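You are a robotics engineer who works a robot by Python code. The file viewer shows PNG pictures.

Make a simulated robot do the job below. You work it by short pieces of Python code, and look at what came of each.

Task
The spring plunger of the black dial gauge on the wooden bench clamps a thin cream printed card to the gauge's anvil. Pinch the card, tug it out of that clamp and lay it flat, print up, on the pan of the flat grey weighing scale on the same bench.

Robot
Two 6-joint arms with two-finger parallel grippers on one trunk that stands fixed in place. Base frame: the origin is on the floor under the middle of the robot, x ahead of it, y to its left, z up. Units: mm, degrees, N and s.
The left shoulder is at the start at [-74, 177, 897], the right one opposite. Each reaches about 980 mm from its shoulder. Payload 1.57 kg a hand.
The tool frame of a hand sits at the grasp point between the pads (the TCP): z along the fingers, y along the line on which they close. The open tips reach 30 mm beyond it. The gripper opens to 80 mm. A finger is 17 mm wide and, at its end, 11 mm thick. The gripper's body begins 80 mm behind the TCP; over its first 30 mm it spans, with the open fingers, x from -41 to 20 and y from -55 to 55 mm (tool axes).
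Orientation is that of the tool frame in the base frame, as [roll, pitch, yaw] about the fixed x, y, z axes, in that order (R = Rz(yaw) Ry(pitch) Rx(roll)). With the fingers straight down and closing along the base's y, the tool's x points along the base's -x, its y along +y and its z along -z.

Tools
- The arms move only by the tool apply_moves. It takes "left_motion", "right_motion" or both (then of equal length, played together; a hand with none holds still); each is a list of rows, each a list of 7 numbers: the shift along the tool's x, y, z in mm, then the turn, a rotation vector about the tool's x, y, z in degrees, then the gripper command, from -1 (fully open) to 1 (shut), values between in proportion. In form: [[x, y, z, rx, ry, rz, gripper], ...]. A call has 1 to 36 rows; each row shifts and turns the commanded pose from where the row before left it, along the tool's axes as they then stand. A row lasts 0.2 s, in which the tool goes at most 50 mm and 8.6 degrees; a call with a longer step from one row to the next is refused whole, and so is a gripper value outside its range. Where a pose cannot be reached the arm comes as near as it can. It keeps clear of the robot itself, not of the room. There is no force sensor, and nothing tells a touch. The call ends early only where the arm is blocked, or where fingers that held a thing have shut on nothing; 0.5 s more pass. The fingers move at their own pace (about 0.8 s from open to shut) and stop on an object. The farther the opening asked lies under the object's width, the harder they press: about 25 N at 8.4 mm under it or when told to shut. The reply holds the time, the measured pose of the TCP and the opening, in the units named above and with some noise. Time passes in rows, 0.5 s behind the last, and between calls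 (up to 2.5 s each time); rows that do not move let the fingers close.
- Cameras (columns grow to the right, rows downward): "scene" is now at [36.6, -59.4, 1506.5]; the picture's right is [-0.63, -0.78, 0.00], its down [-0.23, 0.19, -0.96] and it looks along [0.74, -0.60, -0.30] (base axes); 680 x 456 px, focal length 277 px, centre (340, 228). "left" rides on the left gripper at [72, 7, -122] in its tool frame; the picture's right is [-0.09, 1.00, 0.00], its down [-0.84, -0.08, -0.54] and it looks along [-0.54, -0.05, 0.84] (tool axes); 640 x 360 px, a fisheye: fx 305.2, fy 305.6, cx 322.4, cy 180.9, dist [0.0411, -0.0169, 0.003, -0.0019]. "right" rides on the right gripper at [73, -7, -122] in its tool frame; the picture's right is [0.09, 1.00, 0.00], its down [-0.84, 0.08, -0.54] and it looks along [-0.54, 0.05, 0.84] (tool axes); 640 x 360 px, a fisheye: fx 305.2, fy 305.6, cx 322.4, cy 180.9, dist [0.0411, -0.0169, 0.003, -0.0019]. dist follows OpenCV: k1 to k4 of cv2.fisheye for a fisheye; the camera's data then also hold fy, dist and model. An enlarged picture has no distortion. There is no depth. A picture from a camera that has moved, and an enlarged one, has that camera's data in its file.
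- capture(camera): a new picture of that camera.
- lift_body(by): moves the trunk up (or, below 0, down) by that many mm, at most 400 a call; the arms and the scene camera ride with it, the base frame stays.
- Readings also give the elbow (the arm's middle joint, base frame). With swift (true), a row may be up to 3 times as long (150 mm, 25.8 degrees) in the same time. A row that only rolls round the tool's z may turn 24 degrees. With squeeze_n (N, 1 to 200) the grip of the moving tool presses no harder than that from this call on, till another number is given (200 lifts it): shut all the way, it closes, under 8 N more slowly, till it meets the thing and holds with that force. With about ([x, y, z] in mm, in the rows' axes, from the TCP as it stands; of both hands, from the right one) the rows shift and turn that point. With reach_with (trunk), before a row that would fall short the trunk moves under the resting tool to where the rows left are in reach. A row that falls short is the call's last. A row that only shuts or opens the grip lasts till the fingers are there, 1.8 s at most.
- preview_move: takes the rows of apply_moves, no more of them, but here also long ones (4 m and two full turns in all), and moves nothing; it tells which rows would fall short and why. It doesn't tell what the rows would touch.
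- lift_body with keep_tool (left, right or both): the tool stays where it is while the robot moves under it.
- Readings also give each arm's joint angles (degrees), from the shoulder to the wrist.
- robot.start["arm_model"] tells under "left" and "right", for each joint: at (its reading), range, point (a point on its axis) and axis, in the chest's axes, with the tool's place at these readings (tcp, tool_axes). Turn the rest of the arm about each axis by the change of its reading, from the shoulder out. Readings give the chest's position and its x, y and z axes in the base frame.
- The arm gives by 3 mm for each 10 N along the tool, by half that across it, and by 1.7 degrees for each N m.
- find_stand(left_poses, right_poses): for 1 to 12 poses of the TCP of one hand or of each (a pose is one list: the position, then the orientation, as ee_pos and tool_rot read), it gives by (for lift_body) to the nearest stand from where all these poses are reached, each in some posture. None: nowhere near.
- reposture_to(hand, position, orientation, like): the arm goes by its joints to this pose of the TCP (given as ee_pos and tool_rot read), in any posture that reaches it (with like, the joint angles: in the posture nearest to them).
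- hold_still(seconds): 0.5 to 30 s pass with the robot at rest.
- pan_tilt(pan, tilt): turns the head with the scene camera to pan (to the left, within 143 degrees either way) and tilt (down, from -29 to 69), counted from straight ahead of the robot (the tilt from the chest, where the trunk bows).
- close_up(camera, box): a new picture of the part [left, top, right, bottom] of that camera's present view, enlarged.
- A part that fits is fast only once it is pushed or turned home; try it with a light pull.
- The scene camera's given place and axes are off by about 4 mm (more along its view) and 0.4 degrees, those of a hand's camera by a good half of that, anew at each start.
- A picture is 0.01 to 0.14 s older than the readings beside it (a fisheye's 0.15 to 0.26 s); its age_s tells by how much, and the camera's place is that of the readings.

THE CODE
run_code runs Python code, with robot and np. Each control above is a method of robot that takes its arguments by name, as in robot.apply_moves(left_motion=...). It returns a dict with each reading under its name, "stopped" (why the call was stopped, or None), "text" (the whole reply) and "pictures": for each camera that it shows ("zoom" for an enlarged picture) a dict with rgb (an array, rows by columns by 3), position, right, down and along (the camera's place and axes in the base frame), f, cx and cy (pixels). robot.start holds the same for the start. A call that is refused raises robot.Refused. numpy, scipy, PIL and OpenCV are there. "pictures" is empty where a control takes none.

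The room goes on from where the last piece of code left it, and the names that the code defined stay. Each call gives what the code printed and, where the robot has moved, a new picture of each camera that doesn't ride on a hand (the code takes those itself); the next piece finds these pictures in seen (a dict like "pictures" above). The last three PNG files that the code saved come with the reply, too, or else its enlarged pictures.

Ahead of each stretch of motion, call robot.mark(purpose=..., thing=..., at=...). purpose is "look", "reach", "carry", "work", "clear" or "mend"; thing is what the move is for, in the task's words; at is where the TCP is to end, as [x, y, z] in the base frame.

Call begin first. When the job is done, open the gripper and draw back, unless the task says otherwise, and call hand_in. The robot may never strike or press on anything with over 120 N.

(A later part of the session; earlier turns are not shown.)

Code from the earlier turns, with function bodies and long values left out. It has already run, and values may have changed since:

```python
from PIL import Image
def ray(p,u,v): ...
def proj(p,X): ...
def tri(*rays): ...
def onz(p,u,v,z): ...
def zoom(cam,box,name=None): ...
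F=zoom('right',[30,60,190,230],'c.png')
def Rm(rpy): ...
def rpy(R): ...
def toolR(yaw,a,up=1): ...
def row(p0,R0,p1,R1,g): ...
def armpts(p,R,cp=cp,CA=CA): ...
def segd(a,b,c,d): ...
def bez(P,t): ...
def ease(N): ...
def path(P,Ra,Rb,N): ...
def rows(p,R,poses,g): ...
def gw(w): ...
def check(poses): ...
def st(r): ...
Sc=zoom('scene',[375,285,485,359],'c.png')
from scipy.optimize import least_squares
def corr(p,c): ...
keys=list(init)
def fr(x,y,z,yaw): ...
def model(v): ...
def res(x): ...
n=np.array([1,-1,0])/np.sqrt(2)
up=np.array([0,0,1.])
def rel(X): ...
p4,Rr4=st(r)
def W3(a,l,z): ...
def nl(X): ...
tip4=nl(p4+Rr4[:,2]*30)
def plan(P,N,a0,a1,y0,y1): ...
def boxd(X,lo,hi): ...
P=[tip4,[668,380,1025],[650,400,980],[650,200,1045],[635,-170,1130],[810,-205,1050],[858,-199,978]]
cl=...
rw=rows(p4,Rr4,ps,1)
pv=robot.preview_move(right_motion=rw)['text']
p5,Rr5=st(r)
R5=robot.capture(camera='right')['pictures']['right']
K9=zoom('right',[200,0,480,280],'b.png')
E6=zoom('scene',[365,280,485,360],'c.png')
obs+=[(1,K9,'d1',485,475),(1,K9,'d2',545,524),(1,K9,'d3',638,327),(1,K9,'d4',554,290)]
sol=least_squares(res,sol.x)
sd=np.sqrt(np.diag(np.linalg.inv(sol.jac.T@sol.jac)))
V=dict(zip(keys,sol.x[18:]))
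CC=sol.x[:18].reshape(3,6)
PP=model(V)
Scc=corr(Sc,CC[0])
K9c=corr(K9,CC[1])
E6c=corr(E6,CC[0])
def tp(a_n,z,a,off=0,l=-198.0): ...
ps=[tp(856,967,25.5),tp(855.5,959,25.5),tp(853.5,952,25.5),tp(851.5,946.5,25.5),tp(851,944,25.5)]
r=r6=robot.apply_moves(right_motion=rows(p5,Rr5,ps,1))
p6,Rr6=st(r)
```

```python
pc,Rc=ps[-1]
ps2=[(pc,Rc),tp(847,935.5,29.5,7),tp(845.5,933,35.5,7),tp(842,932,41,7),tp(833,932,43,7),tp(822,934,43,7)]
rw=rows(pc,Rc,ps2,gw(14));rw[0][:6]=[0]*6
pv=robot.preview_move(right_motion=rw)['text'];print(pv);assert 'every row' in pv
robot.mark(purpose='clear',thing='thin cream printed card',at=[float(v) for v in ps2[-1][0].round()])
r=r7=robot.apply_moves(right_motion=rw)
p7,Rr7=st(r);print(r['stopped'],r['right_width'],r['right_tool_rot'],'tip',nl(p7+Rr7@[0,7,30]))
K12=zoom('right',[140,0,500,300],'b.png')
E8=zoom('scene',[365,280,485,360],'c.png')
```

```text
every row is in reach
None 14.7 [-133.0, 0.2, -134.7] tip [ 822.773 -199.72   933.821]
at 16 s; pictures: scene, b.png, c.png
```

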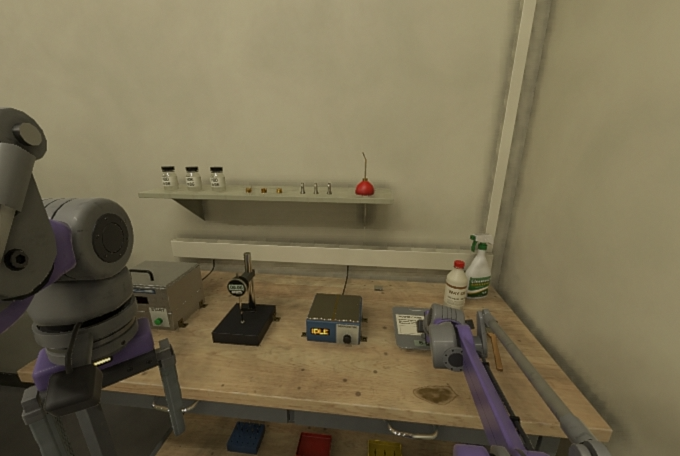

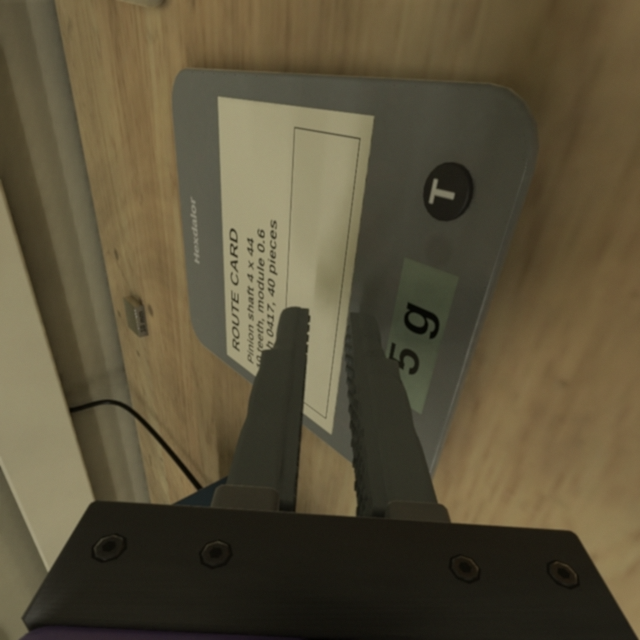

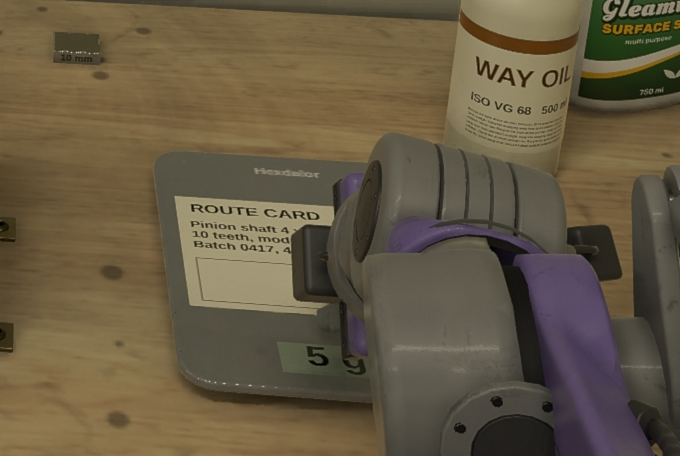

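```python
pe=p7-n*115+up*95
ps3=path([p7,pe],Rr7,Rr7,7)
rw=rows(p7,Rr7,ps3,[gw(14),gw(14),gw(24),gw(45),gw(70),-1,-1])
pv=robot.preview_move(right_motion=rw)['text'];print(pv);assert 'every row' in pv
robot.mark(purpose='clear',thing='thin cream printed card',at=[float(v) for v in pe.round()])
r=r8=robot.apply_moves(right_motion=rw)
print(r['stopped'],r['right_width'],r['right_ee_pos'])
K13=zoom('right',[220,0,440,200],'a.png')
E9=zoom('scene',[365,280,485,360],'b.png')
E10=zoom('scene',[100,220,540,456],'c.png')
K12c=corr(K12,CC[1])
for a in ((217,97),(374,115),(332,435),(227,356)): print(nl(onz(K12c,*a,V['zs']+.5)))
```

```text
every row is in reach
None 80.2 [348.2, -629.2, 1055.3]
[ 939.951 -273.07   919.673]
[ 835.26  -273.267  919.673]
[ 835.237 -126.397  919.673]
[ 940.129 -125.207  919.673]
at 18 s; pictures: scene, a.png, b.png, c.png
```

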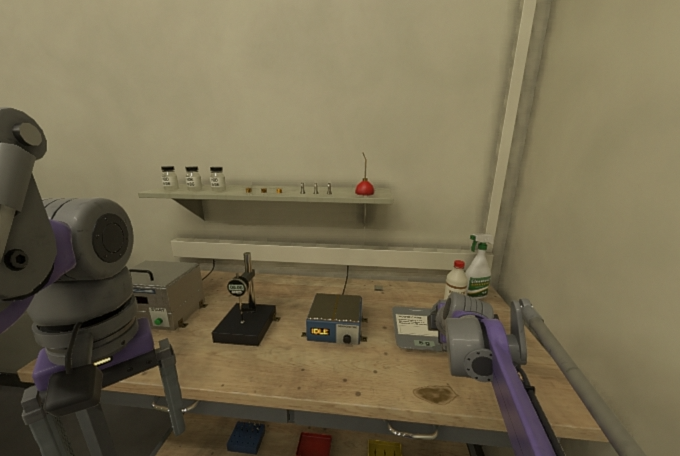

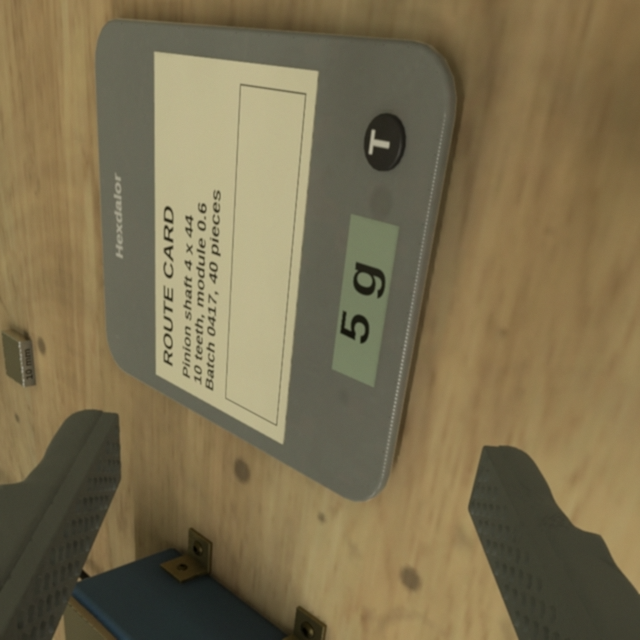

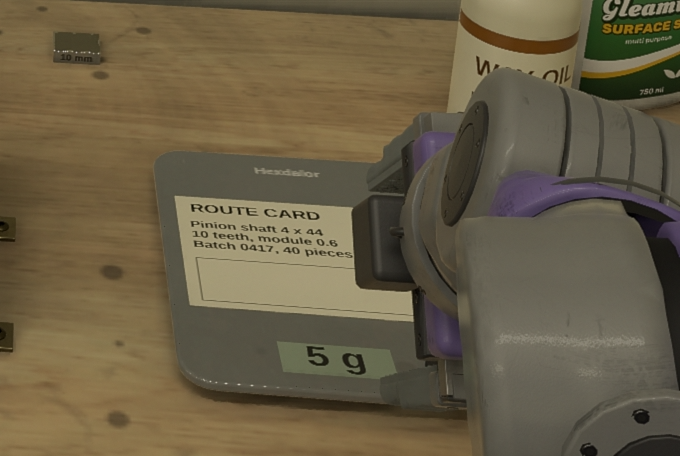

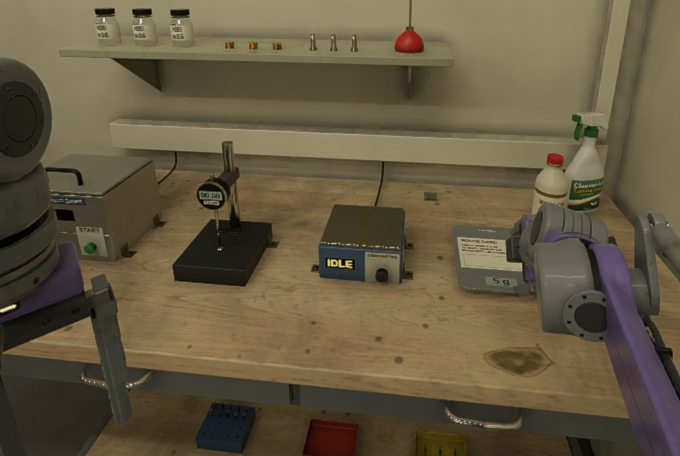

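Request:
hand_in()

```text
Handed in.
```

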